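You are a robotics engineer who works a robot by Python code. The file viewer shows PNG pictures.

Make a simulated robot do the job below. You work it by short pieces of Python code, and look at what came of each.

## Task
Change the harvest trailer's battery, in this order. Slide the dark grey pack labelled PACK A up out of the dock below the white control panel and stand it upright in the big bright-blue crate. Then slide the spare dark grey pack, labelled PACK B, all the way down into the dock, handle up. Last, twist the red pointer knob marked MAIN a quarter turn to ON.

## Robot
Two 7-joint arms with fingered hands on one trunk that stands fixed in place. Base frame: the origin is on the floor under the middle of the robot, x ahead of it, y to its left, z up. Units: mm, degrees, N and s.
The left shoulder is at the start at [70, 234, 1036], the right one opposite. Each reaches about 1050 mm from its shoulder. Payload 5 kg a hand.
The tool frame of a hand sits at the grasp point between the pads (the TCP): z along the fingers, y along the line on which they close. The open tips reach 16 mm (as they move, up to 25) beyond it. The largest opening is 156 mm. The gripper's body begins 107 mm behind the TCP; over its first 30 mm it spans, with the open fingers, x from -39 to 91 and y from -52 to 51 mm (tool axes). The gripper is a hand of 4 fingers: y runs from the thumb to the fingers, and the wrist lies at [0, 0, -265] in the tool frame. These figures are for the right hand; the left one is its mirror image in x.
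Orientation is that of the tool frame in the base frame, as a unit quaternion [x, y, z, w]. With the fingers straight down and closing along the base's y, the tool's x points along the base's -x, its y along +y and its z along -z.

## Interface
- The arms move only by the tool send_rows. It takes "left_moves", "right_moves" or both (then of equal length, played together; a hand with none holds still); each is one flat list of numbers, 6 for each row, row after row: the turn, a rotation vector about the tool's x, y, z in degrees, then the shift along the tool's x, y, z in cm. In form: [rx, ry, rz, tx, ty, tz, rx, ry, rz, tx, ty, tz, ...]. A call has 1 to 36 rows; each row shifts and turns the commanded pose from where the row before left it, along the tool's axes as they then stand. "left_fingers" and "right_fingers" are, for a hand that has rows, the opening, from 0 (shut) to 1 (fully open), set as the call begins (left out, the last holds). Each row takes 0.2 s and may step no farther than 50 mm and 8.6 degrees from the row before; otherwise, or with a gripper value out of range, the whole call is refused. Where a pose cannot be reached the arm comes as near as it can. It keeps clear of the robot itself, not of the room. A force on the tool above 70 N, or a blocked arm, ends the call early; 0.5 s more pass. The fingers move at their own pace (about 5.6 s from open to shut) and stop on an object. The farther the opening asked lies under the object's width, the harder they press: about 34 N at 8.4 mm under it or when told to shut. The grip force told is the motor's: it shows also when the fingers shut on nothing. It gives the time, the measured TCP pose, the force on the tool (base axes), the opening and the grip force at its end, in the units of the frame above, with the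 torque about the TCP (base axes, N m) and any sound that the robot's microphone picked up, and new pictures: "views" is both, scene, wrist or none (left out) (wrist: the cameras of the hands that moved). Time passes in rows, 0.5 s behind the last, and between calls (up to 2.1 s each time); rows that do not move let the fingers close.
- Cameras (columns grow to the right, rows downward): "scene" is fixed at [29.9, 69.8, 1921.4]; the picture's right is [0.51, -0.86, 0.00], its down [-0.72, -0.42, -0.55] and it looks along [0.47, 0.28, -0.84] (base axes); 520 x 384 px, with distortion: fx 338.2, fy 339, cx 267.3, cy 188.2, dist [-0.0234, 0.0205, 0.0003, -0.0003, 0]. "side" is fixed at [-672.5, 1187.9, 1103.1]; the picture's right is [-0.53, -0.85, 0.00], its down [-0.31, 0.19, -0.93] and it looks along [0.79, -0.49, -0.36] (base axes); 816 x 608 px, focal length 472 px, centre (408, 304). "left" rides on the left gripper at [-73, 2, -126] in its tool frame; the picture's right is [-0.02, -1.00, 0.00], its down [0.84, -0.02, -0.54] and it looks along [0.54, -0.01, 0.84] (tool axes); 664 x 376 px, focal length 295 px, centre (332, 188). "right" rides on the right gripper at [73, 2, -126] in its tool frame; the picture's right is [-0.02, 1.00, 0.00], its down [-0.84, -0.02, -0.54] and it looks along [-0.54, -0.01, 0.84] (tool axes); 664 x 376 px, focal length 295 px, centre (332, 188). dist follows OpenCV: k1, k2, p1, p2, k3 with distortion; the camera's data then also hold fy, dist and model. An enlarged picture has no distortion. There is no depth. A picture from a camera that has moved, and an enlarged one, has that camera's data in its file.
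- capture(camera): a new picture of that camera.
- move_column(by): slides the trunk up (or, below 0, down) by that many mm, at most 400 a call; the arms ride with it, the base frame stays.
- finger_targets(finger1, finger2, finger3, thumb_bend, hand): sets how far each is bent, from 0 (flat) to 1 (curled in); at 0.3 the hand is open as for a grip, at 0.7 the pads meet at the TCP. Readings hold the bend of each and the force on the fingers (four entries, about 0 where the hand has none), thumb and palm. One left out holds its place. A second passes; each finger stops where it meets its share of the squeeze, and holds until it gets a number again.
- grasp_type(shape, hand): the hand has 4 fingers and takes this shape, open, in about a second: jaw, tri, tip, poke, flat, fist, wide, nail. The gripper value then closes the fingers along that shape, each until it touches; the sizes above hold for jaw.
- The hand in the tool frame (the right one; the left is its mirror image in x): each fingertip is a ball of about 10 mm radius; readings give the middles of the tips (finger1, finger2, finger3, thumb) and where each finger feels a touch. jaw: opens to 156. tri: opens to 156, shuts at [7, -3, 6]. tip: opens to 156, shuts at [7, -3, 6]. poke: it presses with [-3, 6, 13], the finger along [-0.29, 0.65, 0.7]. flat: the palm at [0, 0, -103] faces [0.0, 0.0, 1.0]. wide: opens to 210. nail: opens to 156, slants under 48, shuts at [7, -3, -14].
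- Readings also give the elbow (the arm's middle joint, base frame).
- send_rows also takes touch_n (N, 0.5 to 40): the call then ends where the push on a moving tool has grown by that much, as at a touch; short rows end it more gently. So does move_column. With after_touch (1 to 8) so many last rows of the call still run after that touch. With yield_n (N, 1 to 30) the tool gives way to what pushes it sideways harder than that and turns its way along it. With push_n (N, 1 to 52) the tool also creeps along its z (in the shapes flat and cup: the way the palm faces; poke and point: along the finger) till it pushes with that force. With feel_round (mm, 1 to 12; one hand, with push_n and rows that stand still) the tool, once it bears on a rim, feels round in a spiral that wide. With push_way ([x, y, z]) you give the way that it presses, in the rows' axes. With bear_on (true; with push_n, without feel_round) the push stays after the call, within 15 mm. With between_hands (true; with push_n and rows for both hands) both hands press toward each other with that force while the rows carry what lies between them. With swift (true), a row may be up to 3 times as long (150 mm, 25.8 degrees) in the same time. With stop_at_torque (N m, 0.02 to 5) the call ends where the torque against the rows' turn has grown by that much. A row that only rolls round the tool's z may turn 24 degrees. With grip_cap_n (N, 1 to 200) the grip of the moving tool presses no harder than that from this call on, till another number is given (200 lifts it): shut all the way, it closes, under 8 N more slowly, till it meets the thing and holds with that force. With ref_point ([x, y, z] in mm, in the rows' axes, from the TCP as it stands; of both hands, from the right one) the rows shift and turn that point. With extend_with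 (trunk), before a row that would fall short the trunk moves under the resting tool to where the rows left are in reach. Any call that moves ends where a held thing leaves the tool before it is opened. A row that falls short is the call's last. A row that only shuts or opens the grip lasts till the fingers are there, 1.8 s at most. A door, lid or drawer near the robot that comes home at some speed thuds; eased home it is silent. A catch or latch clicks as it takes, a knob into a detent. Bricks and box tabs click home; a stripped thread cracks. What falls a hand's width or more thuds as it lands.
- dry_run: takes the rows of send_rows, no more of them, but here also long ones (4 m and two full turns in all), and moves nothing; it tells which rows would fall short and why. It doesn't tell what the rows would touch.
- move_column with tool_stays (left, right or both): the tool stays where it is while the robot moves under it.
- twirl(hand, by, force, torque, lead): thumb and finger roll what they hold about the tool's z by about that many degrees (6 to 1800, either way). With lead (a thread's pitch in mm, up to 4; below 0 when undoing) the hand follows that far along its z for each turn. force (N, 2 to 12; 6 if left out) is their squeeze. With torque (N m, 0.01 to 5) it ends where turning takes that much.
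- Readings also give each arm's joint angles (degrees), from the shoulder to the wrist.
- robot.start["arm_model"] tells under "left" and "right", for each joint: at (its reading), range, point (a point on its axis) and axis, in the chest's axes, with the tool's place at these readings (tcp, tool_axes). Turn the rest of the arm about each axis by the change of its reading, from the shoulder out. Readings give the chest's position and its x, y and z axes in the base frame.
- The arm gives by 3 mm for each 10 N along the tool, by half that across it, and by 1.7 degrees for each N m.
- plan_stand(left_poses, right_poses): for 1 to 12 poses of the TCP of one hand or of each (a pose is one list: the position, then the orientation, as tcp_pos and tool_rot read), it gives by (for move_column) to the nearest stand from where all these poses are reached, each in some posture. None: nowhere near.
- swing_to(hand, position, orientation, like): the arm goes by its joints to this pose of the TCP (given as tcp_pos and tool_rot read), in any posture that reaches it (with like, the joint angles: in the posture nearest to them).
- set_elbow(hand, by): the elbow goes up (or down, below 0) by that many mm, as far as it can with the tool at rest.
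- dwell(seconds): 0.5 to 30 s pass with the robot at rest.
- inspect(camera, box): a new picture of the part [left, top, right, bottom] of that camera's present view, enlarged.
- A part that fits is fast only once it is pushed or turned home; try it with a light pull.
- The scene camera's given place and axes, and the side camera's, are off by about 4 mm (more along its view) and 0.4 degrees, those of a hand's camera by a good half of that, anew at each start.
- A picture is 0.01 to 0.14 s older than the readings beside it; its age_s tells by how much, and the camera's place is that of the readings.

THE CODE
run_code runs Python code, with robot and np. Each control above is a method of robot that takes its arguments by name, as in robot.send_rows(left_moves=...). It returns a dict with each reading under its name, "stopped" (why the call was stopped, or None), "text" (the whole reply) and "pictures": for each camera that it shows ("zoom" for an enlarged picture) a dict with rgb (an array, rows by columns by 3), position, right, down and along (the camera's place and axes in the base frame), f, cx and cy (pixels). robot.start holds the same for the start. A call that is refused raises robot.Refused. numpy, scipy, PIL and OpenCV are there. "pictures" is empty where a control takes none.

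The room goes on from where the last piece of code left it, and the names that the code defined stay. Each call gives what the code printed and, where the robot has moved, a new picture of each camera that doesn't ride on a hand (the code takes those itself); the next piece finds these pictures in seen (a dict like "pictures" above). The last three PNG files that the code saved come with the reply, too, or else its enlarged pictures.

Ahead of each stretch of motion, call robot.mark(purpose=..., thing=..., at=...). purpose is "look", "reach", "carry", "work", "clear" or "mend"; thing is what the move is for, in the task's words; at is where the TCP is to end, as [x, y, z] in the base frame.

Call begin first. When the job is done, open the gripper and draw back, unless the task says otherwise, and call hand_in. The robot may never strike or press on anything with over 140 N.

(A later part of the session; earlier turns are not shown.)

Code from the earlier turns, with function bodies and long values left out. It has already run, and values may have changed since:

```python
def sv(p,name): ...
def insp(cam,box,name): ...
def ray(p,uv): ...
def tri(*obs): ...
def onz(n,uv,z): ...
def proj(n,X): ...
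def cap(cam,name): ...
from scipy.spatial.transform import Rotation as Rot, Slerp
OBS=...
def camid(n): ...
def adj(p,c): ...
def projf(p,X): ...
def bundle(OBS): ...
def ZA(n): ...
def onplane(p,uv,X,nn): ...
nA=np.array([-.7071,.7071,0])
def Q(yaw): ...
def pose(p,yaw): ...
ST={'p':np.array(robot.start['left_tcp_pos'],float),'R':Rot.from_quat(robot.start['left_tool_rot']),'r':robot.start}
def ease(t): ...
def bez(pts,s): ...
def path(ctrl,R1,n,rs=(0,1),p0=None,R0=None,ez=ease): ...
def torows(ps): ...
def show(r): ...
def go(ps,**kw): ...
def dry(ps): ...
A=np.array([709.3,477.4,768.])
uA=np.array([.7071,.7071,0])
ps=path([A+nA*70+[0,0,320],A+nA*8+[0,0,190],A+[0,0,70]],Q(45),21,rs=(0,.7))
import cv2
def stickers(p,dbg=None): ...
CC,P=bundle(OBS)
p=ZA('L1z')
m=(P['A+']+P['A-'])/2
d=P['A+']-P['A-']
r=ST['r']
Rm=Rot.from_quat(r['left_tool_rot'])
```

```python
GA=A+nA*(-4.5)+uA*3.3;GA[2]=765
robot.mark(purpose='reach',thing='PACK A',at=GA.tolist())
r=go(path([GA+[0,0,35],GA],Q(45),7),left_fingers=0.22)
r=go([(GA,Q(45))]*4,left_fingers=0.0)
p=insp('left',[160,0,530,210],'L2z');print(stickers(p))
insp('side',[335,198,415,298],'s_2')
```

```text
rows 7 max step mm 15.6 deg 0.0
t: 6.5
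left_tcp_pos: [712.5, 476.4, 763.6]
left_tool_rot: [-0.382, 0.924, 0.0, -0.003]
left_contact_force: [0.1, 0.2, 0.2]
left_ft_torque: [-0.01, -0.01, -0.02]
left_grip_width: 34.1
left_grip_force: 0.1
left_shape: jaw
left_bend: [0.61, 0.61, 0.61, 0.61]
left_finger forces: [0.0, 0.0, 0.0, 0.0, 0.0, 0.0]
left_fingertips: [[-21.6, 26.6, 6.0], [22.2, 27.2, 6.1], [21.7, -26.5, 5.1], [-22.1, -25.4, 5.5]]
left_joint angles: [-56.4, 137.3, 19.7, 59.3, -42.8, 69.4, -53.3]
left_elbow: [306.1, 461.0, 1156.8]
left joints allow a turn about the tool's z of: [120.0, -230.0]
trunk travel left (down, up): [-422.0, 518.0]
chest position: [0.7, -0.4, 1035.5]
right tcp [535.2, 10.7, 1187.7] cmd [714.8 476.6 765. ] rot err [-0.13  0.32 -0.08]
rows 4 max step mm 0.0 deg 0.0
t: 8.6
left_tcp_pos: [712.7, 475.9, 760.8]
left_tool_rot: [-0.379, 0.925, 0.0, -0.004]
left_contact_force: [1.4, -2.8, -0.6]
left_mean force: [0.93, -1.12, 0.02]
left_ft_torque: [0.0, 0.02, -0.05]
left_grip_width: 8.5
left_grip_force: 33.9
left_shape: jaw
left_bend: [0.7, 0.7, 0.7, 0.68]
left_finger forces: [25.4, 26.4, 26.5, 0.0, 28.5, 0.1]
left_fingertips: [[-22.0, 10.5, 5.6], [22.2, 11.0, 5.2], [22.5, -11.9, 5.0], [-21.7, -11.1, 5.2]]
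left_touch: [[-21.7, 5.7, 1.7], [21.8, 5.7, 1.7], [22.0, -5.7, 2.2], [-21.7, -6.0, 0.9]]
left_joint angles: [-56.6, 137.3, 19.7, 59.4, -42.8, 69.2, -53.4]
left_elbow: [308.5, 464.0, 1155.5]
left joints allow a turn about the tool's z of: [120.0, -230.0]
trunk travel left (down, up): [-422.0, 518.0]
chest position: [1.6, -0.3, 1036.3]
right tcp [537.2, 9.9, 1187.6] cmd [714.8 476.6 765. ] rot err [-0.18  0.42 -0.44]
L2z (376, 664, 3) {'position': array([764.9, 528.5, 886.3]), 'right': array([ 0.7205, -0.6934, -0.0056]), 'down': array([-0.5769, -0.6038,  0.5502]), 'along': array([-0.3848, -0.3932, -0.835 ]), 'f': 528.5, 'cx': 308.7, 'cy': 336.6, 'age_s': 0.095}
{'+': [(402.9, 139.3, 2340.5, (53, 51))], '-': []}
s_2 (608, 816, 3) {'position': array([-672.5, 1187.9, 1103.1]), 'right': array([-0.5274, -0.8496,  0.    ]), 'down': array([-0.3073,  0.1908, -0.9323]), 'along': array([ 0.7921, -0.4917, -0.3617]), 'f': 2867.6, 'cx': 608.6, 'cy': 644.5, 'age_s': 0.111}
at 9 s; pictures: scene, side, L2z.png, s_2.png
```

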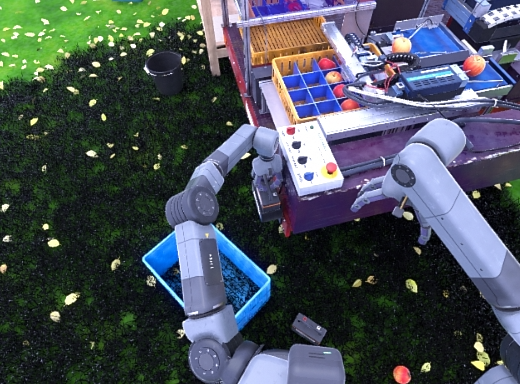

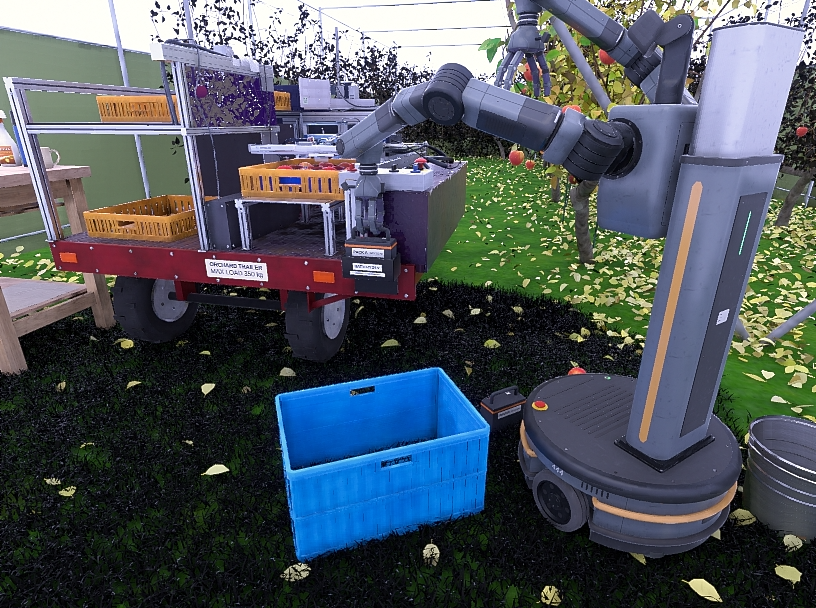

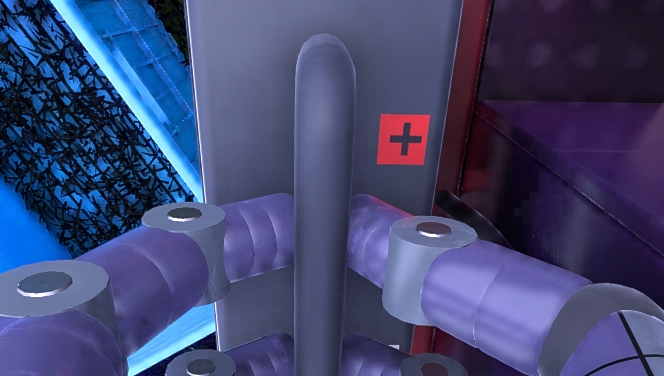

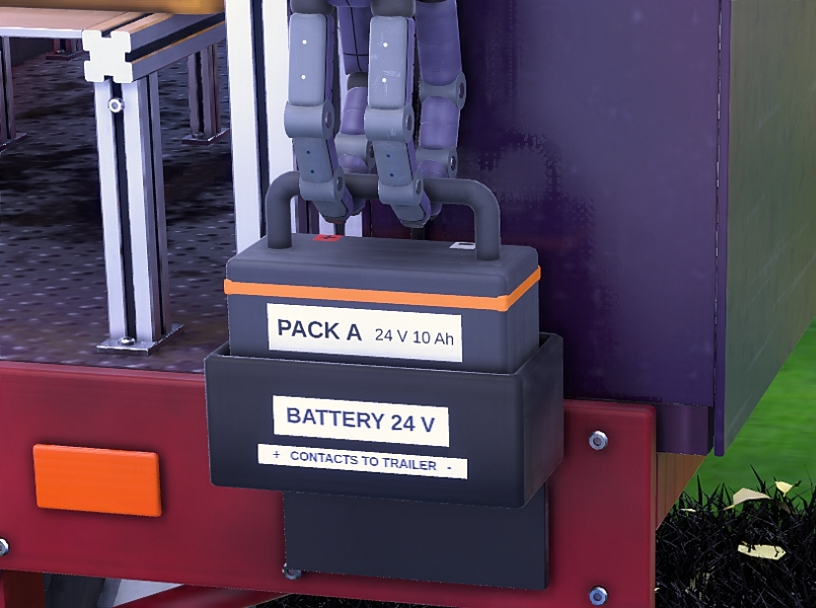

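```python
rA=ST['r']
robot.mark(purpose='work',thing='PACK A',at=(GA+[0,0,105]).tolist())
r=go(path([GA+[0,0,105]],Q(45),12))
p=insp('left',[160,0,530,210],'L3z');print(stickers(p))
insp('side',[325,178,425,298],'s_3')
```

```text
rows 12 max step mm 13.0 deg 0.0
t: 12.1
left_tcp_pos: [714.1, 475.6, 869.0]
left_tool_rot: [-0.382, 0.924, 0.001, -0.004]
left_contact_force: [-0.7, 0.2, -20.8]
left_ft_torque: [-0.01, 0.01, -0.01]
left_grip_width: 8.5
left_grip_force: 33.9
left_shape: jaw
left_bend: [0.7, 0.7, 0.7, 0.68]
left_finger forces: [28.3, 28.5, 28.3, 0.0, 29.3, 0.0]
left_fingertips: [[-22.6, 12.1, 5.4], [22.4, 11.3, 5.4], [22.5, -11.9, 5.0], [-21.7, -11.1, 5.2]]
left_touch: [[-21.3, 5.8, 2.1], [21.3, 5.8, 2.1], [22.3, -6.1, 1.5], [-22.1, -5.9, 1.3]]
left_joint angles: [-47.9, 138.9, 19.1, 57.3, -42.3, 79.1, -53.8]
left_elbow: [294.5, 457.6, 1192.5]
left joints allow a turn about the tool's z of: [120.0, -230.0]
trunk travel left (down, up): [-422.0, 518.0]
chest position: [2.4, 2.9, 1034.9]
right tcp [536.8, 12.6, 1187.1] cmd [714.8 476.6 870. ] rot err [-0.07  0.47 -0.08]
L3z (376, 664, 3) {'position': array([766.6, 529. , 992.7]), 'right': array([ 0.7213, -0.6927, -0.0037]), 'down': array([-0.5768, -0.6036,  0.5506]), 'along': array([-0.3836, -0.395 , -0.8348]), 'f': 528.5, 'cx': 308.7, 'cy': 336.6, 'age_s': 0.106}
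{'+': [(402.5, 138.3, 2336.5, (52, 51))], '-': []}
s_3 (608, 816, 3) {'position': array([-672.5, 1187.9, 1103.1]), 'right': array([-0.5274, -0.8496,  0.    ]), 'down': array([-0.3073,  0.1908, -0.9323]), 'along': array([ 0.7921, -0.4917, -0.3617]), 'f': 2389.7, 'cx': 575.2, 'cy': 638.4, 'age_s': 0.122}
at 12 s; pictures: scene, side, L3z.png, s_3.png
```

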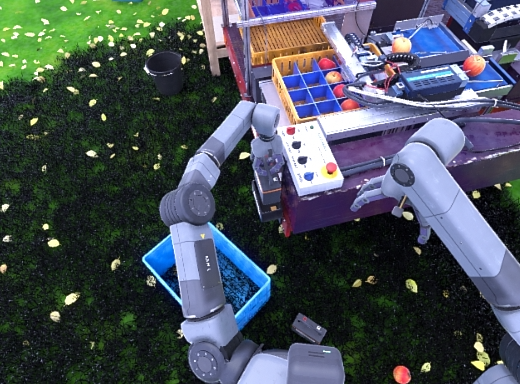

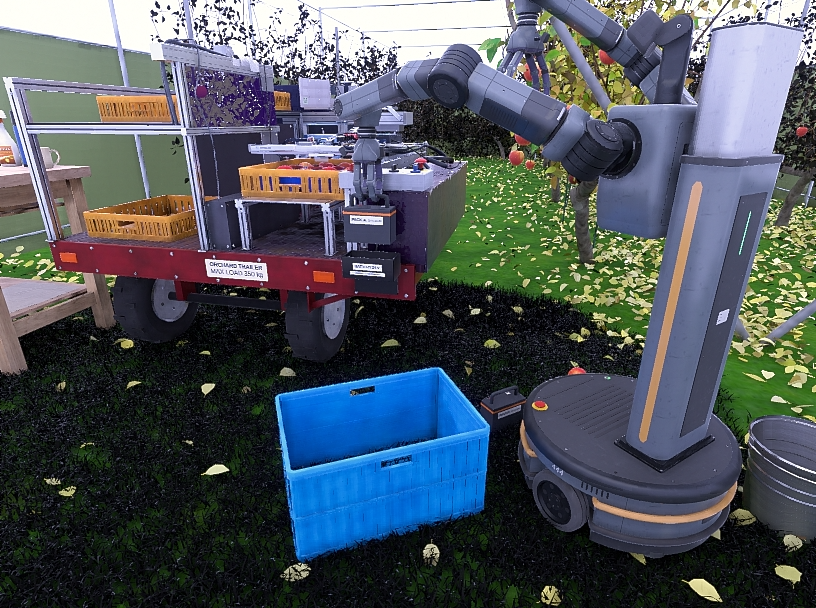

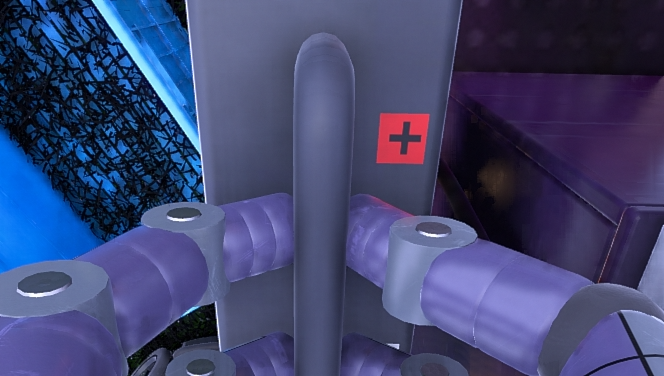

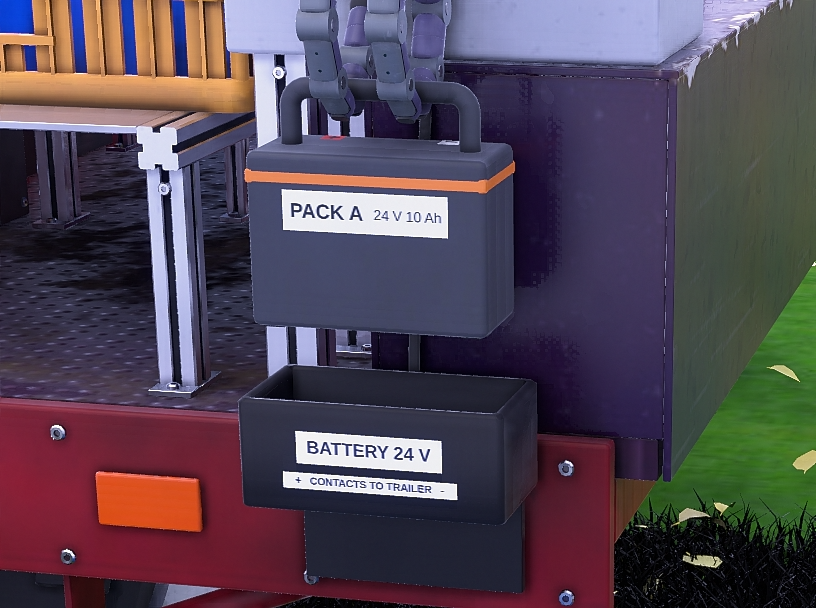

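```python
rA2=ST['r']
Cc=np.mean([P['C%d'%i] for i in (1,2,3,4)],axis=0);print(Cc)
T=np.array([383,632,500.])
ps=path([ST['p']+nA*130+[-60,0,25],[383,632,850],T],Q(78),22,rs=(.2,.95))
dry(ps)
for p,R in ps: print(p.round(0),round((p-GA)@nA),round((p-GA)@uA))
print(robot.plan_stand(left_poses=[pose([383,632,155],78),pose([383,632,400],80),pose([445,68,150],87),pose([445,68,500],87)])['text'])
```

```text
[385.17577439 641.6080723  299.44771205]
rows 22 max step mm 42.0 deg 4.4
every row is in reach
left fingertips at the last pose, as now bent (base frame): [[373.0, 656.0, 495.0], [364.0, 613.0, 495.0], [387.0, 608.0, 495.0], [396.0, 651.0, 495.0]]
[712. 478. 871.] 4 -1
[703. 484. 872.] 14 -3
[688. 492. 874.] 30 -8
[668. 503. 875.] 52 -14
[644. 516. 876.] 78 -22
[616. 531. 874.] 108 -31
[585. 546. 869.] 141 -42
[552. 562. 860.] 176 -55
[518. 577. 844.] 210 -68
[487. 591. 821.] 242 -80
[459. 603. 792.] 270 -92
[436. 612. 758.] 293 -102
[418. 619. 721.] 310 -109
[405. 624. 684.] 323 -115
[396. 627. 647.] 332 -119
[390. 629. 613.] 337 -121
[387. 631. 581.] 341 -123
[385. 631. 554.] 343 -124
[384. 632. 531.] 344 -124
[383. 632. 514.] 344 -125
[383. 632. 504.] 345 -125
[383. 632. 500.] 345 -125
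by: -300.0
at 12 s; pictures: scene, side
```

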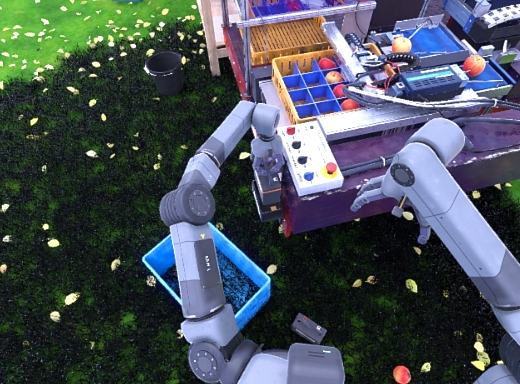

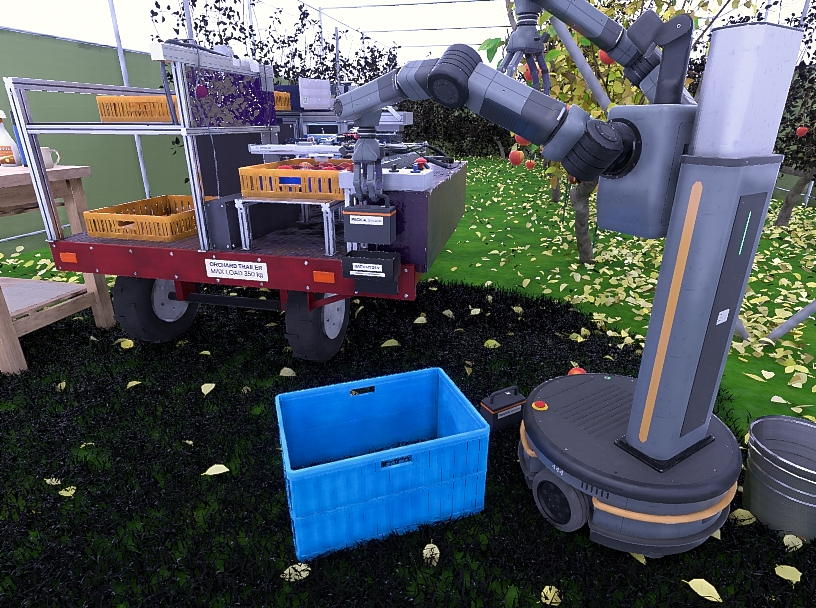

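```python
robot.mark(purpose='carry',thing='PACK A',at=[383,632,160])
r=go(ps)
if not r['stopped']:
    r=robot.move_column(by=-300);ST['p']=ST['p']+[0,0,-300];show(r)
p=cap('left','L4')
insp('side',[335,228,415,298],'s_D')
insp('scene',[243,170,301,228],'c_D')
```

```text
rows 22 max step mm 42.0 deg 4.4
t: 17.1
left_tcp_pos: [378.4, 630.2, 498.4]
left_tool_rot: [-0.629, 0.777, 0.001, -0.001]
left_contact_force: [-0.2, -0.3, -20.5]
left_ft_torque: [-0.02, 0.01, 0.03]
left_grip_width: 8.5
left_grip_force: 34.0
left_shape: jaw
left_bend: [0.7, 0.7, 0.7, 0.68]
left_finger forces: [28.1, 28.2, 28.1, 0.0, 29.3, 0.0]
left_fingertips: [[-22.6, 12.1, 5.4], [22.4, 11.3, 5.4], [22.5, -11.9, 5.0], [-21.7, -11.1, 5.2]]
left_touch: [[-21.9, 6.2, 2.4], [23.0, 5.9, 2.3], [21.5, -5.9, 1.3], [-22.0, -6.3, 2.2]]
left_joint angles: [8.8, 99.1, -57.2, 87.0, -73.5, 43.3, -27.6]
left_elbow: [79.6, 586.7, 1066.5]
left joints allow a turn about the tool's z of: [140.0, -200.0]
trunk travel left (down, up): [-422.0, 518.0]
chest position: [1.2, 1.2, 1036.7]
right tcp [535.1, 11.9, 1187.3] cmd [383. 632. 500.] rot err [ 0.02  0.16 -0.02]
t: 21.2
left_tcp_pos: [379.0, 630.0, 200.6]
left_tool_rot: [-0.629, 0.777, 0.0, 0.0]
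left_contact_force: [0.3, 0.1, -20.6]
left_ft_torque: [-0.03, 0.0, -0.03]
left_grip_width: 8.5
left_grip_force: 34.0
left_shape: jaw
left_bend: [0.7, 0.7, 0.7, 0.68]
left_finger forces: [27.9, 28.2, 28.0, 0.1, 29.0, 0.0]
left_fingertips: [[-22.6, 12.1, 5.4], [22.4, 11.3, 5.4], [22.5, -11.9, 5.0], [-21.7, -11.1, 5.2]]
left_touch: [[-21.3, 6.3, 1.9], [21.5, 6.2, 1.5], [20.8, -5.9, 1.6], [-21.7, -5.6, 2.2]]
left_joint angles: [6.2, 99.8, -55.1, 87.4, -72.6, 42.8, -27.8]
left_elbow: [84.2, 581.6, 768.7]
trunk travel left (down, up): [-122.0, 818.0]
chest position: [0.9, 1.1, 734.8]
right tcp [535.1, 12.5, 889.4] cmd [383. 632. 200.] rot err [ 0.    0.   -0.02]
L4 {'position': array([393.3, 702.8, 327.5]), 'right': array([ 9.828e-01, -1.845e-01, -4.000e-04]), 'down': array([-0.1542, -0.8228,  0.547 ]), 'along': array([-0.1013, -0.5376, -0.8371]), 'f': 295.2, 'cx': 332.0, 'cy': 188.0, 'age_s': 0.096}
s_D (608, 816, 3) {'position': array([-672.5, 1187.9, 1103.1]), 'right': array([-0.5274, -0.8496,  0.    ]), 'down': array([-0.3073,  0.1908, -0.9323]), 'along': array([ 0.7921, -0.4917, -0.3617]), 'f': 4096.6, 'cx': 694.6, 'cy': 660.1, 'age_s': 0.112}
c_D (385, 520, 3) {'position': array([  29.9,   69.8, 1921.4]), 'right': array([ 0.5077, -0.8615,  0.    ]), 'down': array([-0.7207, -0.4247, -0.548 ]), 'along': array([ 0.4721,  0.2782, -0.8365]), 'f': 2251.0, 'cx': 228.8, 'cy': 120.7, 'age_s': 0.11}
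at 21 s; pictures: scene, side, L4.png, s_D.png, c_D.png
```

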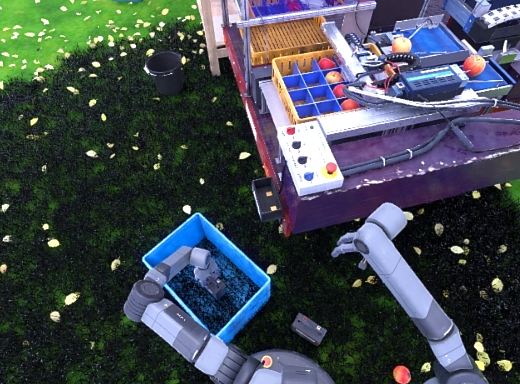

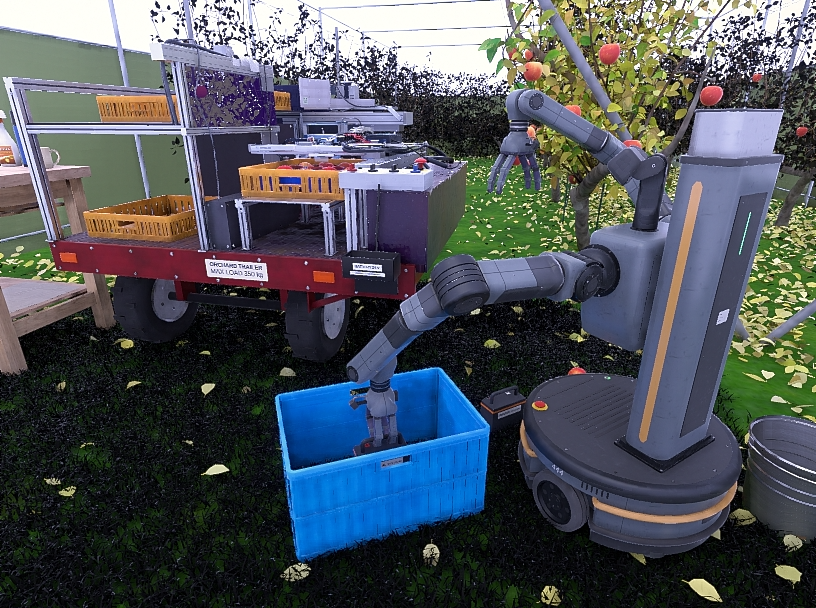

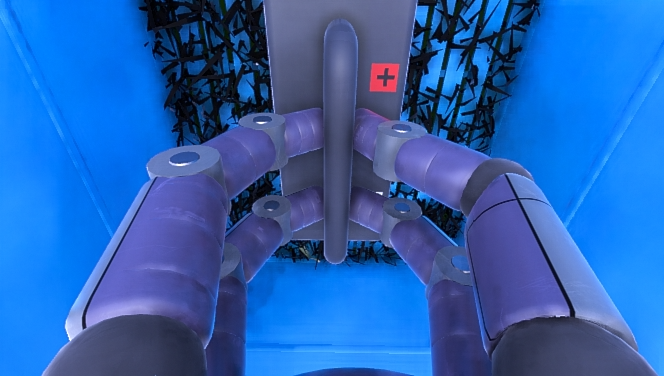

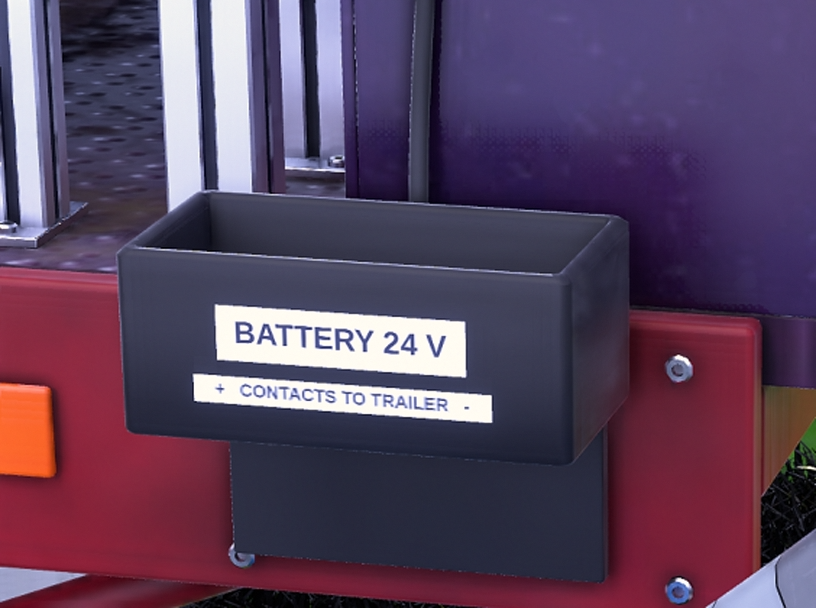

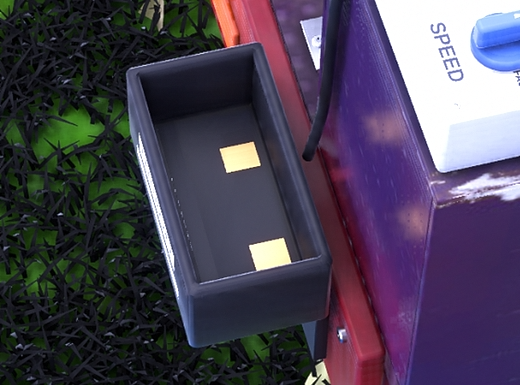

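```python
p0=ST['p'].copy()
zs=np.cumsum([5,5,5,5,4,4,3,3,3,3,3,3,3,3,3,3])
r=go([(p0-[0,0,z],Q(78)) for z in zs],touch_n=12)
```

```text
rows 16 max step mm 5.0 deg 0.0
t: 24.7
left_tcp_pos: [379.3, 630.2, 155.7]
left_tool_rot: [-0.629, 0.777, 0.0, -0.001]
left_contact_force: [-0.2, 0.0, -17.8]
left_ft_torque: [-0.05, -0.06, 0.0]
left_grip_width: 9.4
left_grip_force: 33.6
left_shape: jaw
left_bend: [0.7, 0.7, 0.7, 0.68]
left_finger forces: [26.8, 27.1, 26.3, 0.0, 26.5, 0.0]
left_fingertips: [[-22.3, 10.6, 5.3], [21.3, 10.9, 5.3], [21.2, -9.5, 3.6], [-21.9, -8.8, 4.0]]
left_touch: [[-22.3, 7.5, 0.8], [21.6, 5.3, 0.6], [22.1, -4.7, 1.1], [-22.2, -4.6, 0.0]]
left_joint angles: [5.2, 93.0, -54.3, 81.9, -76.3, 42.3, -27.9]
left_elbow: [91.2, 583.1, 728.5]
left joints allow a turn about the tool's z of: [140.0, -200.0]
trunk travel left (down, up): [-121.0, 819.0]
chest position: [0.8, 0.9, 734.7]
stopped in row 15 (left hand): the force on the tool changed by as much as was asked; the commanded pose now lies on the row's line, as far along as the tool got
right tcp [534.7, 11.0, 888.5] cmd [379.3 630.2 155.7] rot err [-0.07  0.09 -0.02]
at 25 s; pictures: scene, side
```

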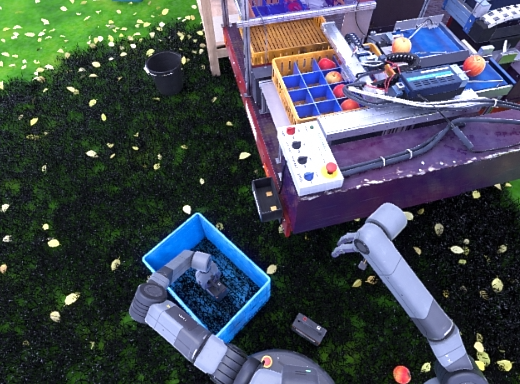

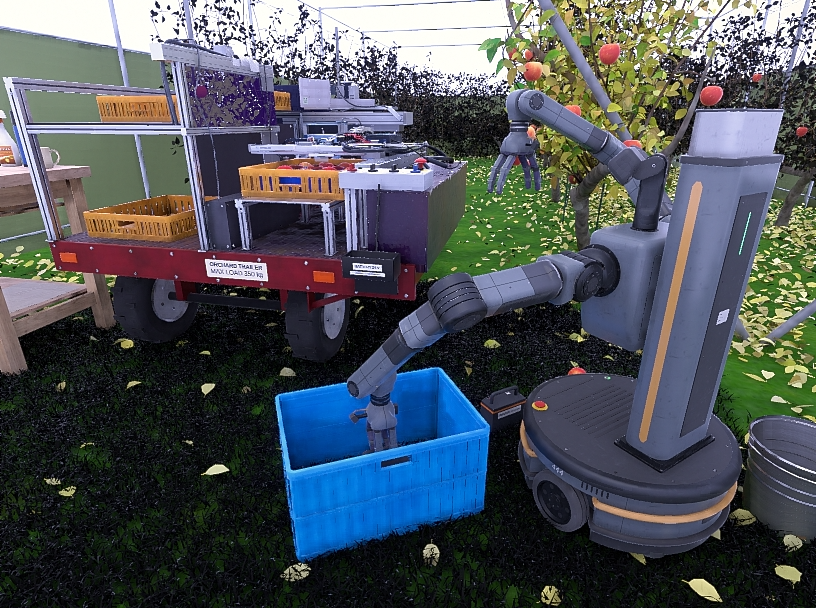

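```python
ST['p']=np.array([383,632,155.5])
for z in (100,200,300): print([onz(ZA('L0'),uv,z) for uv in [(465,80),(430,87),(500,88)]])
Bp=np.array([446,68,152.])
ps=path([[383,632,560],[420,420,430],[446,68,560],Bp+[0,0,72]],Q(87.7),28,rs=(.2,.9))
dry(ps)
for p,R in ps: print(p.round(0))
```

```text
[array([301.1,  17.7, 100. ]), array([270.4, 152.5, 100. ]), array([ 273.4, -133.1,  100. ])]
[array([322.9,  61.4, 200. ]), array([294.7, 185.3, 200. ]), array([297.4, -77.2, 200. ])]
[array([344.7, 105.1, 300. ]), array([319., 218., 300.]), array([321.4, -21.2, 300. ])]
rows 28 max step mm 48.9 deg 1.1
every row is in reach
left fingertips at the last pose, as now bent (base frame): [[434.0, 89.0, 218.0], [432.0, 45.0, 218.0], [453.0, 44.0, 219.0], [454.0, 88.0, 219.0]]
[383. 632. 159.]
[383. 632. 169.]
[383. 632. 185.]
[383. 631. 206.]
[384. 628. 232.]
[384. 624. 263.]
[385. 617. 297.]
[387. 605. 334.]
[390. 586. 370.]
[394. 558. 404.]
[399. 521. 430.]
[405. 478. 448.]
[410. 431. 459.]
[416. 383. 465.]
[421. 334. 465.]
[426. 286. 461.]
[431. 240. 451.]
[435. 196. 437.]
[439. 158. 417.]
[441. 126. 391.]
[443. 102. 361.]
[445.  86. 330.]
[445.  76. 300.]
[446.  71. 275.]
[446.  69. 253.]
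[446.  68. 237.]
[446.  68. 227.]
[446.  68. 224.]
at 25 s; pictures: scene, side
```

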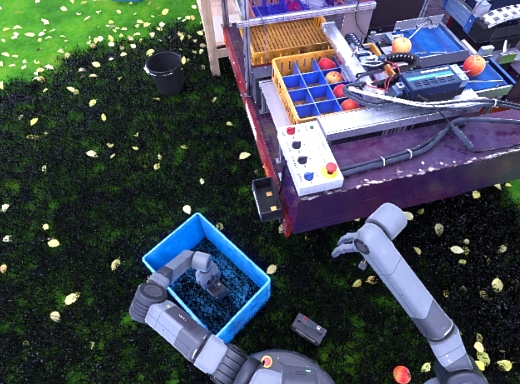

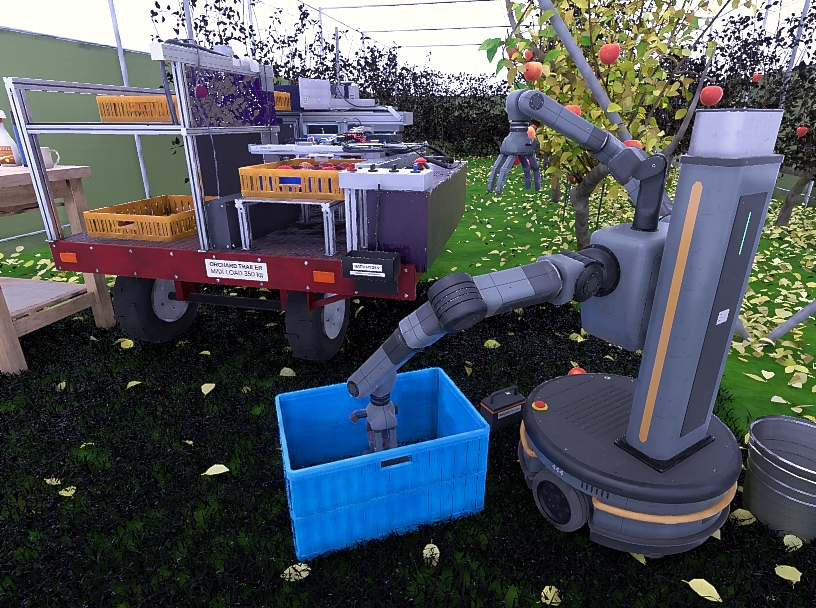

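```python
robot.mark(purpose='clear',thing='PACK A',at=[383,632,155])
r=go([(ST['p']-[0,0,1],Q(78))]*3,left_fingers=0.3)
if r['left_grip_width']>25:
    robot.mark(purpose='reach',thing='PACK B',at=Bp.tolist())
    ps=path([[383,632,470],[420,420,400],[448,69,470],Bp+[2,1,72]],Q(87.7),26,rs=(.2,.9))
    r=go(ps)
    cap('left','L5')
    p=insp('left',[160,0,530,210],'L5z');print(stickers(p))
    insp('scene',[170,250,250,320],'c_5')
```

```text
rows 3 max step mm 1.0 deg 0.0
t: 27.1
left_tcp_pos: [380.4, 631.5, 154.7]
left_tool_rot: [-0.629, 0.777, 0.001, 0.0]
left_contact_force: [0.0, 0.2, 0.0]
left_mean force: [-0.17, -0.14, -0.26]
left_ft_torque: [-0.01, 0.02, 0.0]
left_grip_width: 45.7
left_grip_force: 0.0
left_shape: jaw
left_bend: [0.58, 0.58, 0.58, 0.58]
left_finger forces: [0.0, 0.0, 0.0, 0.0, 0.0, 0.1]
left_fingertips: [[-21.6, 32.9, 6.8], [21.6, 33.5, 6.3], [23.0, -33.3, 6.0], [-22.2, -32.3, 6.2]]
left_joint angles: [5.3, 92.4, -54.0, 81.2, -76.7, 42.6, -27.9]
left_elbow: [90.3, 586.6, 726.8]
left joints allow a turn about the tool's z of: [140.0, -200.0]
trunk travel left (down, up): [-121.0, 819.0]
chest position: [0.1, 1.0, 735.7]
right tcp [534.6, 9.2, 888.2] cmd [383.  632.  154.5] rot err [ 0.09  0.07 -0.02]
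rows 26 max step mm 47.3 deg 1.2
t: 34.1
left_tcp_pos: [445.2, 68.2, 225.2]
left_tool_rot: [-0.692, 0.722, 0.0, -0.001]
left_contact_force: [-0.8, 0.1, -0.3]
left_ft_torque: [-0.03, -0.04, -0.01]
left_grip_width: 45.7
left_grip_force: 0.1
left_shape: jaw
left_bend: [0.58, 0.58, 0.58, 0.58]
left_finger forces: [0.0, 0.0, 0.0, 0.0, 0.0, 0.0]
left_fingertips: [[-21.6, 32.9, 6.8], [21.6, 33.5, 6.3], [23.0, -33.3, 6.0], [-22.2, -32.3, 6.2]]
left_joint angles: [41.2, 42.7, -68.4, 107.3, -126.6, 86.7, 56.3]
left_elbow: [262.5, 450.2, 536.1]
left joints allow a turn about the tool's z of: [240.0, -140.0]
trunk travel left (down, up): [-121.0, 819.0]
chest position: [-0.0, 0.8, 735.9]
right tcp [534.5, 8.8, 888.4] cmd [448.  69. 224.] rot err [-0.08  0.08 -0.13]
L5 {'position': array([448.2, 141.7, 349.7]), 'right': array([ 0.9998, -0.0178, -0.0016]), 'down': array([-0.0141, -0.838 ,  0.5455]), 'along': array([-0.0111, -0.5454, -0.8381]), 'f': 295.2, 'cx': 332.0, 'cy': 188.0, 'age_s': 0.121}
L5z (376, 664, 3) {'position': array([448.2, 141.7, 349.7]), 'right': array([ 0.9998, -0.0178, -0.0016]), 'down': array([-0.0141, -0.838 ,  0.5455]), 'along': array([-0.0111, -0.5454, -0.8381]), 'f': 528.5, 'cx': 308.7, 'cy': 336.6, 'age_s': 0.121}
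{'+': [(370.7, 98.6, 1184.5, (36, 37))], '-': [(357.7, 271.8, 686.0, (30, 26))]}
c_5 (385, 520, 3) {'position': array([  29.9,   69.8, 1921.4]), 'right': array([ 0.5077, -0.8615,  0.    ]), 'down': array([-0.7207, -0.4247, -0.548 ]), 'along': array([ 0.4721,  0.2782, -0.8365]), 'f': 1854.3, 'cx': 575.2, 'cy': -338.5, 'age_s': 0.101}
at 34 s; pictures: scene, side, L5.png, L5z.png, c_5.png
```

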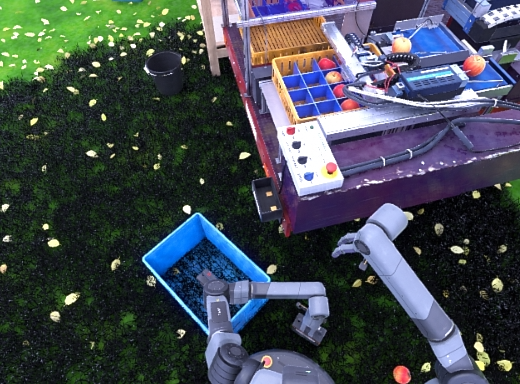

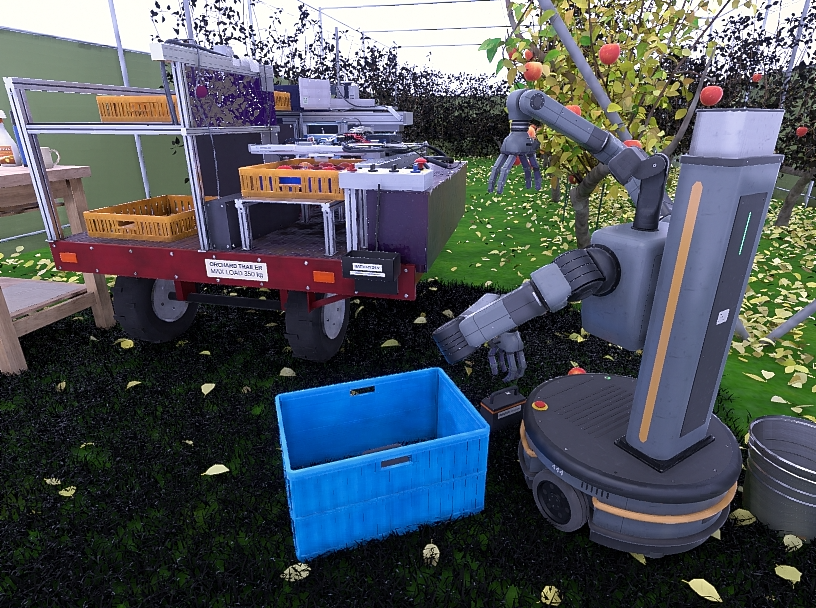

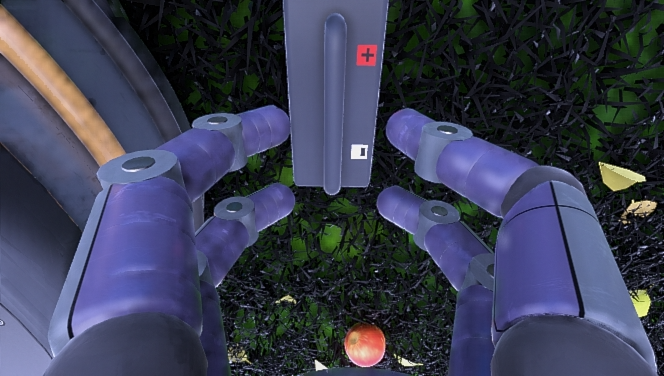

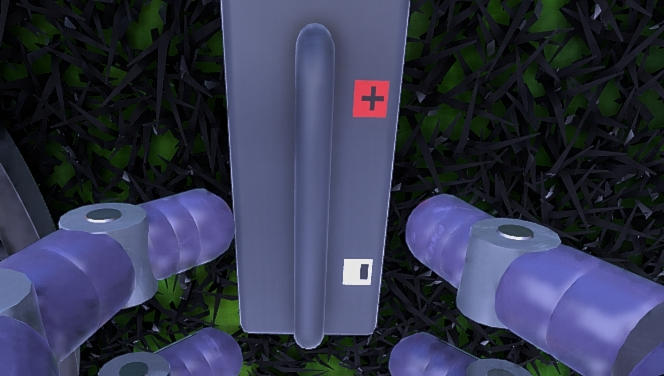

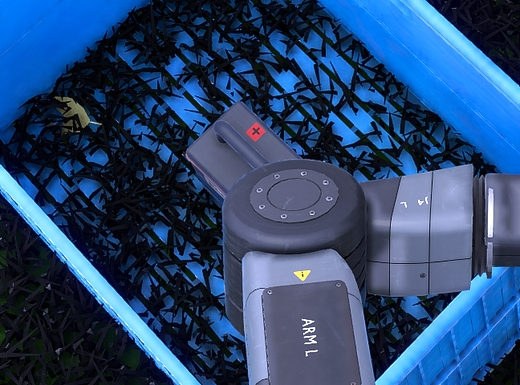

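```python
def packpose(n,a,b,z):
    p=ZA(n);X=onz(p,a,z);Y=onz(p,b,z);d=X-Y
    return (X+Y)/2,np.degrees(np.arctan2(d[1],d[0])),np.linalg.norm(d)
mA,yA,dA=packpose('L1z',(390.2,89.4),(373.5,265.8),730)
print(mA,yA,dA)
print('A+ by two hand views',tri((ZA('L1z'),(390.2,89.4)),(ZA('L2z'),(402.9,139.3))))
for z in (115,118,120): print(packpose('L5z',(370.7,98.6),(357.7,271.8),z))
mB,yB,dB=packpose('L5z',(370.7,98.6),(357.7,271.8),118)
rel=Rot.from_euler('z',-yA,degrees=True).apply(np.array(rA['left_tcp_pos'])-mA);print(rel)
GBm=mB+Rot.from_euler('z',yB,degrees=True).apply(rel);print(GBm,yB)
```

```text
[731.4 458.6 730. ] 45.10323552704471 78.48898011823057
A+ by two hand views (array([758.6, 485. , 721.4]), [0.5, 0.5])
(array([468.7 ,  67.55, 115.  ]), np.float64(87.82250220732637), np.float64(78.95701362133703))
(array([468.45,  68.55, 118.  ]), np.float64(87.86802224756528), np.float64(77.95396077172731))
(array([468.25,  69.2 , 120.  ]), np.float64(87.84870892522339), np.float64(77.25444971003287))
[-0.94408158 25.45758649 30.8       ]
[442.97491439  68.55363094 148.8       ] 87.86802224756528
at 34 s; pictures: none, as the robot has not moved
```

```python
GB=np.array([445.9,68.8,149.8])
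robot.mark(purpose='reach',thing='PACK B',at=GB.tolist())
r=go(path([GB+[0,0,35],GB],Q(87.8),7),left_fingers=0.22)
if not r['stopped']:
    r=go([(GB,Q(87.8))]*4,left_fingers=0.0)
p=insp('left',[160,0,530,210],'L6z');print(stickers(p))
```

```text
rows 7 max step mm 15.8 deg 0.0
t: 35.8
left_tcp_pos: [443.0, 67.0, 150.0]
left_tool_rot: [-0.692, 0.722, 0.0, 0.0]
left_contact_force: [0.0, 0.2, 0.2]
left_ft_torque: [0.01, -0.02, 0.02]
left_grip_width: 34.6
left_grip_force: 0.1
left_shape: jaw
left_bend: [0.61, 0.61, 0.61, 0.61]
left_finger forces: [0.1, 0.1, 0.0, 0.0, 0.0, 0.1]
left_fingertips: [[-21.3, 25.9, 6.2], [22.1, 27.6, 6.2], [22.5, -27.9, 5.8], [-21.8, -27.5, 5.2]]
left_joint angles: [37.5, 40.1, -71.3, 99.7, -131.0, 79.5, 54.3]
left_elbow: [252.3, 437.2, 514.2]
left joints allow a turn about the tool's z of: [240.0, -140.0]
trunk travel left (down, up): [-121.0, 819.0]
chest position: [-0.0, 0.8, 735.9]
right tcp [534.6, 8.9, 888.4] cmd [445.9  68.8 149.8] rot err [ 0.    0.   -0.23]
rows 4 max step mm 0.0 deg 0.0
t: 38.3
left_tcp_pos: [443.4, 69.6, 143.0]
left_tool_rot: [-0.692, 0.722, 0.001, 0.0]
left_contact_force: [-0.4, 1.0, -15.6]
left_mean force: [0.15, -0.07, -5.41]
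left_ft_torque: [0.07, 0.0, 0.03]
left_grip_width: 0.1
left_grip_force: 33.7
left_shape: jaw
left_bend: [0.71, 0.72, 0.72, 0.7]
left_finger forces: [10.0, 8.2, 7.5, 0.0, 0.0, 0.0]
left_fingertips: [[-22.1, 6.1, 4.9], [22.0, 4.1, 4.2], [21.8, -2.4, 4.2], [-21.9, -7.1, 3.6]]
left_touch: [[-22.1, 4.1, -1.0], [21.6, 5.4, -4.7], [22.6, -3.9, -4.6], -]
left_joint angles: [37.2, 39.9, -71.6, 99.1, -131.5, 78.9, 54.3]
left_elbow: [250.8, 435.3, 511.6]
left joints allow a turn about the tool's z of: [240.0, -140.0]
trunk travel left (down, up): [-121.0, 819.0]
chest position: [-0.5, 0.4, 735.1]
right tcp [535.9, 9.6, 888.1] cmd [445.9  68.8 149.8] rot err [ 0.08  0.08 -0.23]
L6z (376, 664, 3) {'position': array([445.3, 141.7, 268. ]), 'right': array([ 0.9998, -0.0182, -0.0014]), 'down': array([-0.0145, -0.8388,  0.5442]), 'along': array([-0.011 , -0.5441, -0.839 ]), 'f': 528.5, 'cx': 308.7, 'cy': 336.6, 'age_s': 0.106}
{'+': [(397.1, 150.0, 2501.0, (53, 52))], '-': []}
at 38 s; pictures: scene, side, L6z.png
```

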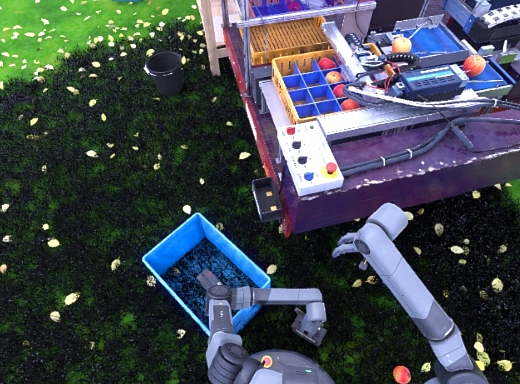

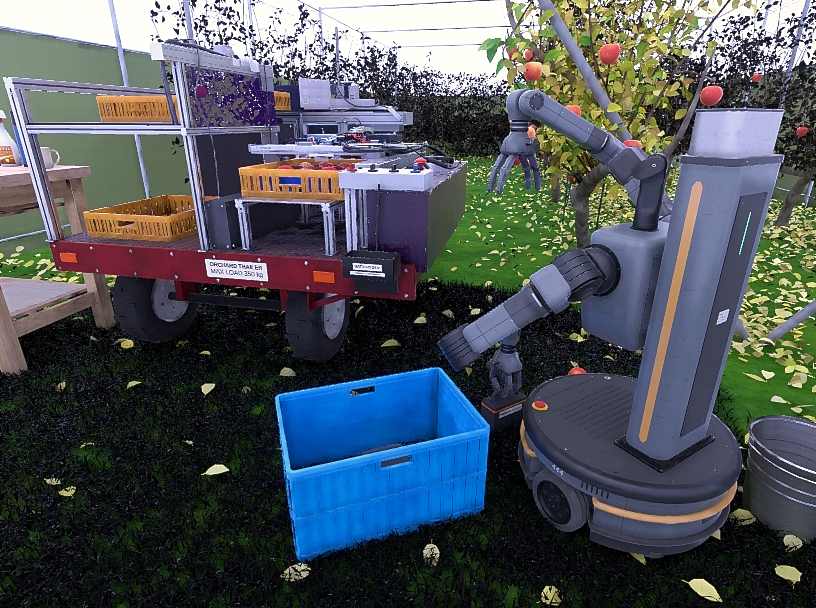

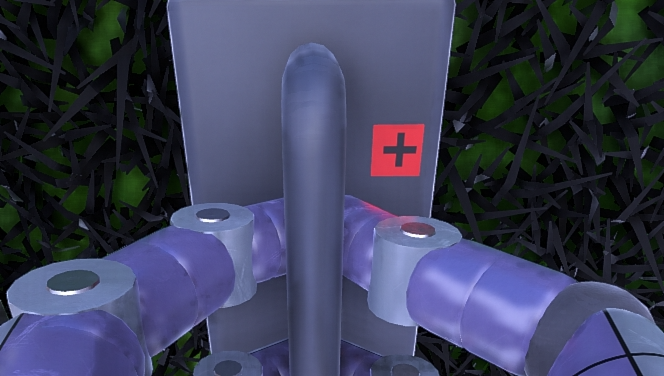

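```python
robot.mark(purpose='carry',thing='PACK B',at=[714,476,757])
r=go(path([GB+[0,0,50]],Q(87.8),6))
p=insp('left',[160,0,530,210],'L7z');print(stickers(p))
insp('side',[460,340,560,440],'s_7')
```

```text
rows 6 max step mm 12.0 deg 0.0
t: 40.0
left_tcp_pos: [443.9, 70.2, 199.5]
left_tool_rot: [-0.692, 0.722, -0.001, -0.001]
left_contact_force: [-0.3, -0.6, -20.5]
left_ft_torque: [-0.11, -0.01, -0.03]
left_grip_width: 0.1
left_grip_force: 34.6
left_shape: jaw
left_bend: [0.73, 0.71, 0.72, 0.72]
left_finger forces: [0.0, 0.0, 0.1, 0.0, 0.0, 0.0]
left_fingertips: [[-21.4, 2.7, 4.2], [21.7, 6.5, 6.1], [22.1, -4.4, 3.9], [-22.4, -3.2, 3.1]]
left_joint angles: [39.7, 42.4, -69.3, 105.3, -128.2, 84.0, 55.6]
left_elbow: [258.9, 446.9, 526.9]
left joints allow a turn about the tool's z of: [240.0, -140.0]
trunk travel left (down, up): [-121.0, 819.0]
chest position: [-0.5, 0.4, 735.1]
right tcp [535.9, 9.6, 887.9] cmd [445.9  68.8 199.8] rot err [-0.16  0.   -0.23]
L7z (376, 664, 3) {'position': array([446. , 143.4, 324.7]), 'right': array([ 9.998e-01, -1.900e-02,  4.000e-04]), 'down': array([-0.0161, -0.8373,  0.5465]), 'along': array([-0.01  , -0.5464, -0.8375]), 'f': 528.5, 'cx': 308.7, 'cy': 336.6, 'age_s': 0.106}
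{'+': [(400.7, 145.7, 2624.0, (57, 52))], '-': []}
s_7 (608, 816, 3) {'position': array([-672.5, 1187.9, 1103.1]), 'right': array([-0.5274, -0.8496,  0.    ]), 'down': array([-0.3073,  0.1908, -0.9323]), 'along': array([ 0.7921, -0.4917, -0.3617]), 'f': 2867.6, 'cx': -212.2, 'cy': -218.9, 'age_s': 0.123}
at 40 s; pictures: scene, side, L7z.png, s_7.png
```

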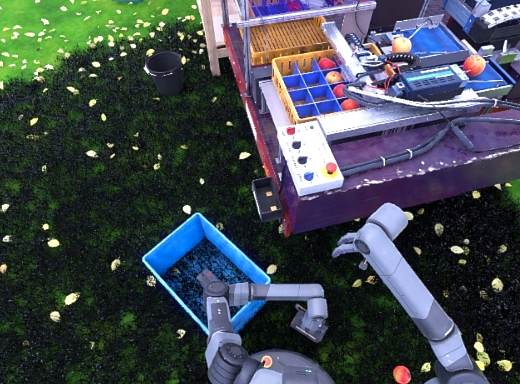

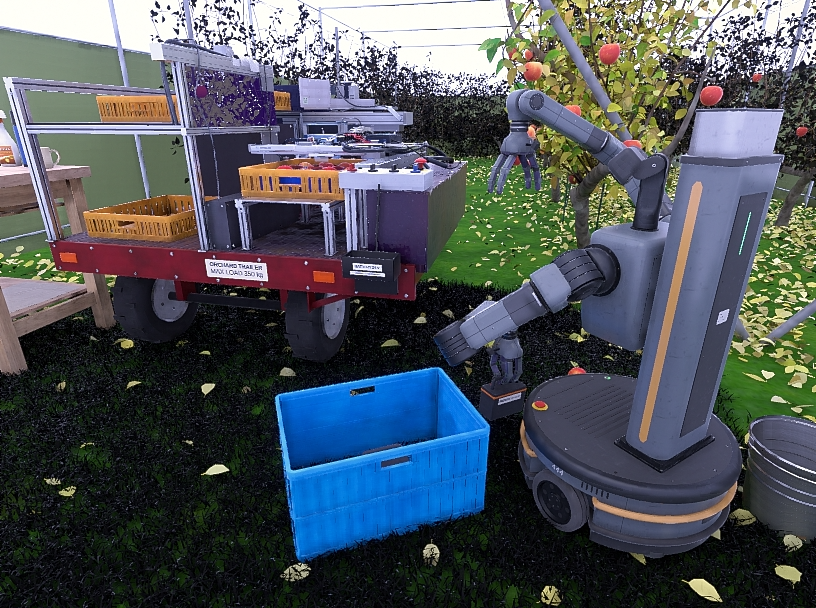

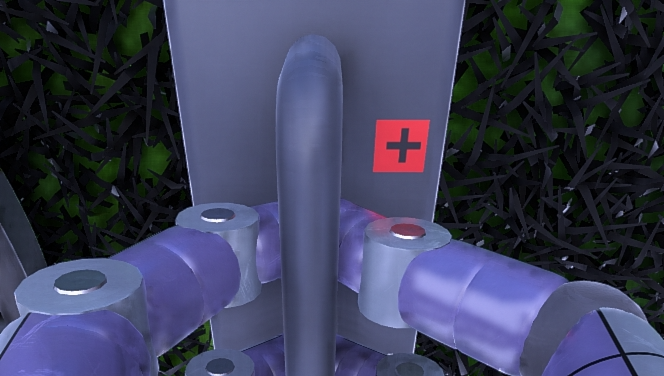

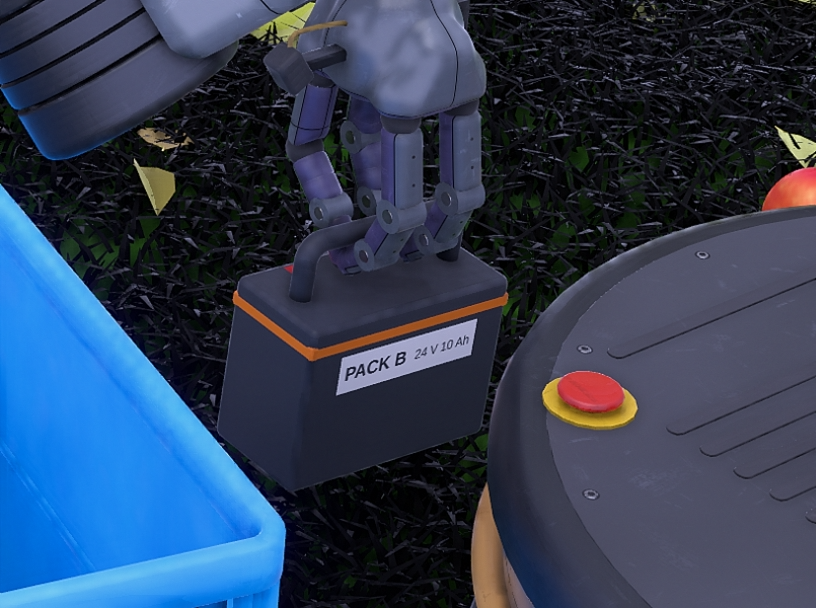

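```python
for i in range(3):
    p=insp('left',[160,0,530,210],'L7z');print(stickers(p))
insp('side',[478,355,538,425],'s_7')
cap('left','L7')
```

```text
L7z (376, 664, 3) {'position': array([446. , 143.4, 324.7]), 'right': array([ 9.998e-01, -1.900e-02,  4.000e-04]), 'down': array([-0.0161, -0.8373,  0.5465]), 'along': array([-0.01  , -0.5464, -0.8375]), 'f': 528.5, 'cx': 308.7, 'cy': 336.6, 'age_s': 0.106}
{'+': [(400.7, 145.8, 2616.5, (56, 52))], '-': []}
L7z (376, 664, 3) {'position': array([446. , 143.4, 324.7]), 'right': array([ 9.998e-01, -1.900e-02,  4.000e-04]), 'down': array([-0.0161, -0.8373,  0.5465]), 'along': array([-0.01  , -0.5464, -0.8375]), 'f': 528.5, 'cx': 308.7, 'cy': 336.6, 'age_s': 0.106}
{'+': [(400.7, 145.7, 2624.0, (57, 52))], '-': []}
L7z (376, 664, 3) {'position': array([446. , 143.4, 324.7]), 'right': array([ 9.998e-01, -1.900e-02,  4.000e-04]), 'down': array([-0.0161, -0.8373,  0.5465]), 'along': array([-0.01  , -0.5464, -0.8375]), 'f': 528.5, 'cx': 308.7, 'cy': 336.6, 'age_s': 0.106}
{'+': [(400.7, 145.8, 2625.5, (57, 52))], '-': []}
s_7 (608, 816, 3) {'position': array([-672.5, 1187.9, 1103.1]), 'right': array([-0.5274, -0.8496,  0.    ]), 'down': array([-0.3073,  0.1908, -0.9323]), 'along': array([ 0.7921, -0.4917, -0.3617]), 'f': 4096.6, 'cx': -460.6, 'cy': -443.0, 'age_s': 0.123}
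L7 {'position': array([446. , 143.4, 324.7]), 'right': array([ 9.998e-01, -1.900e-02,  4.000e-04]), 'down': array([-0.0161, -0.8373,  0.5465]), 'along': array([-0.01  , -0.5464, -0.8375]), 'f': 295.2, 'cx': 332.0, 'cy': 188.0, 'age_s': 0.106}
at 40 s; pictures: L7z.png, s_7.png, L7.png
```

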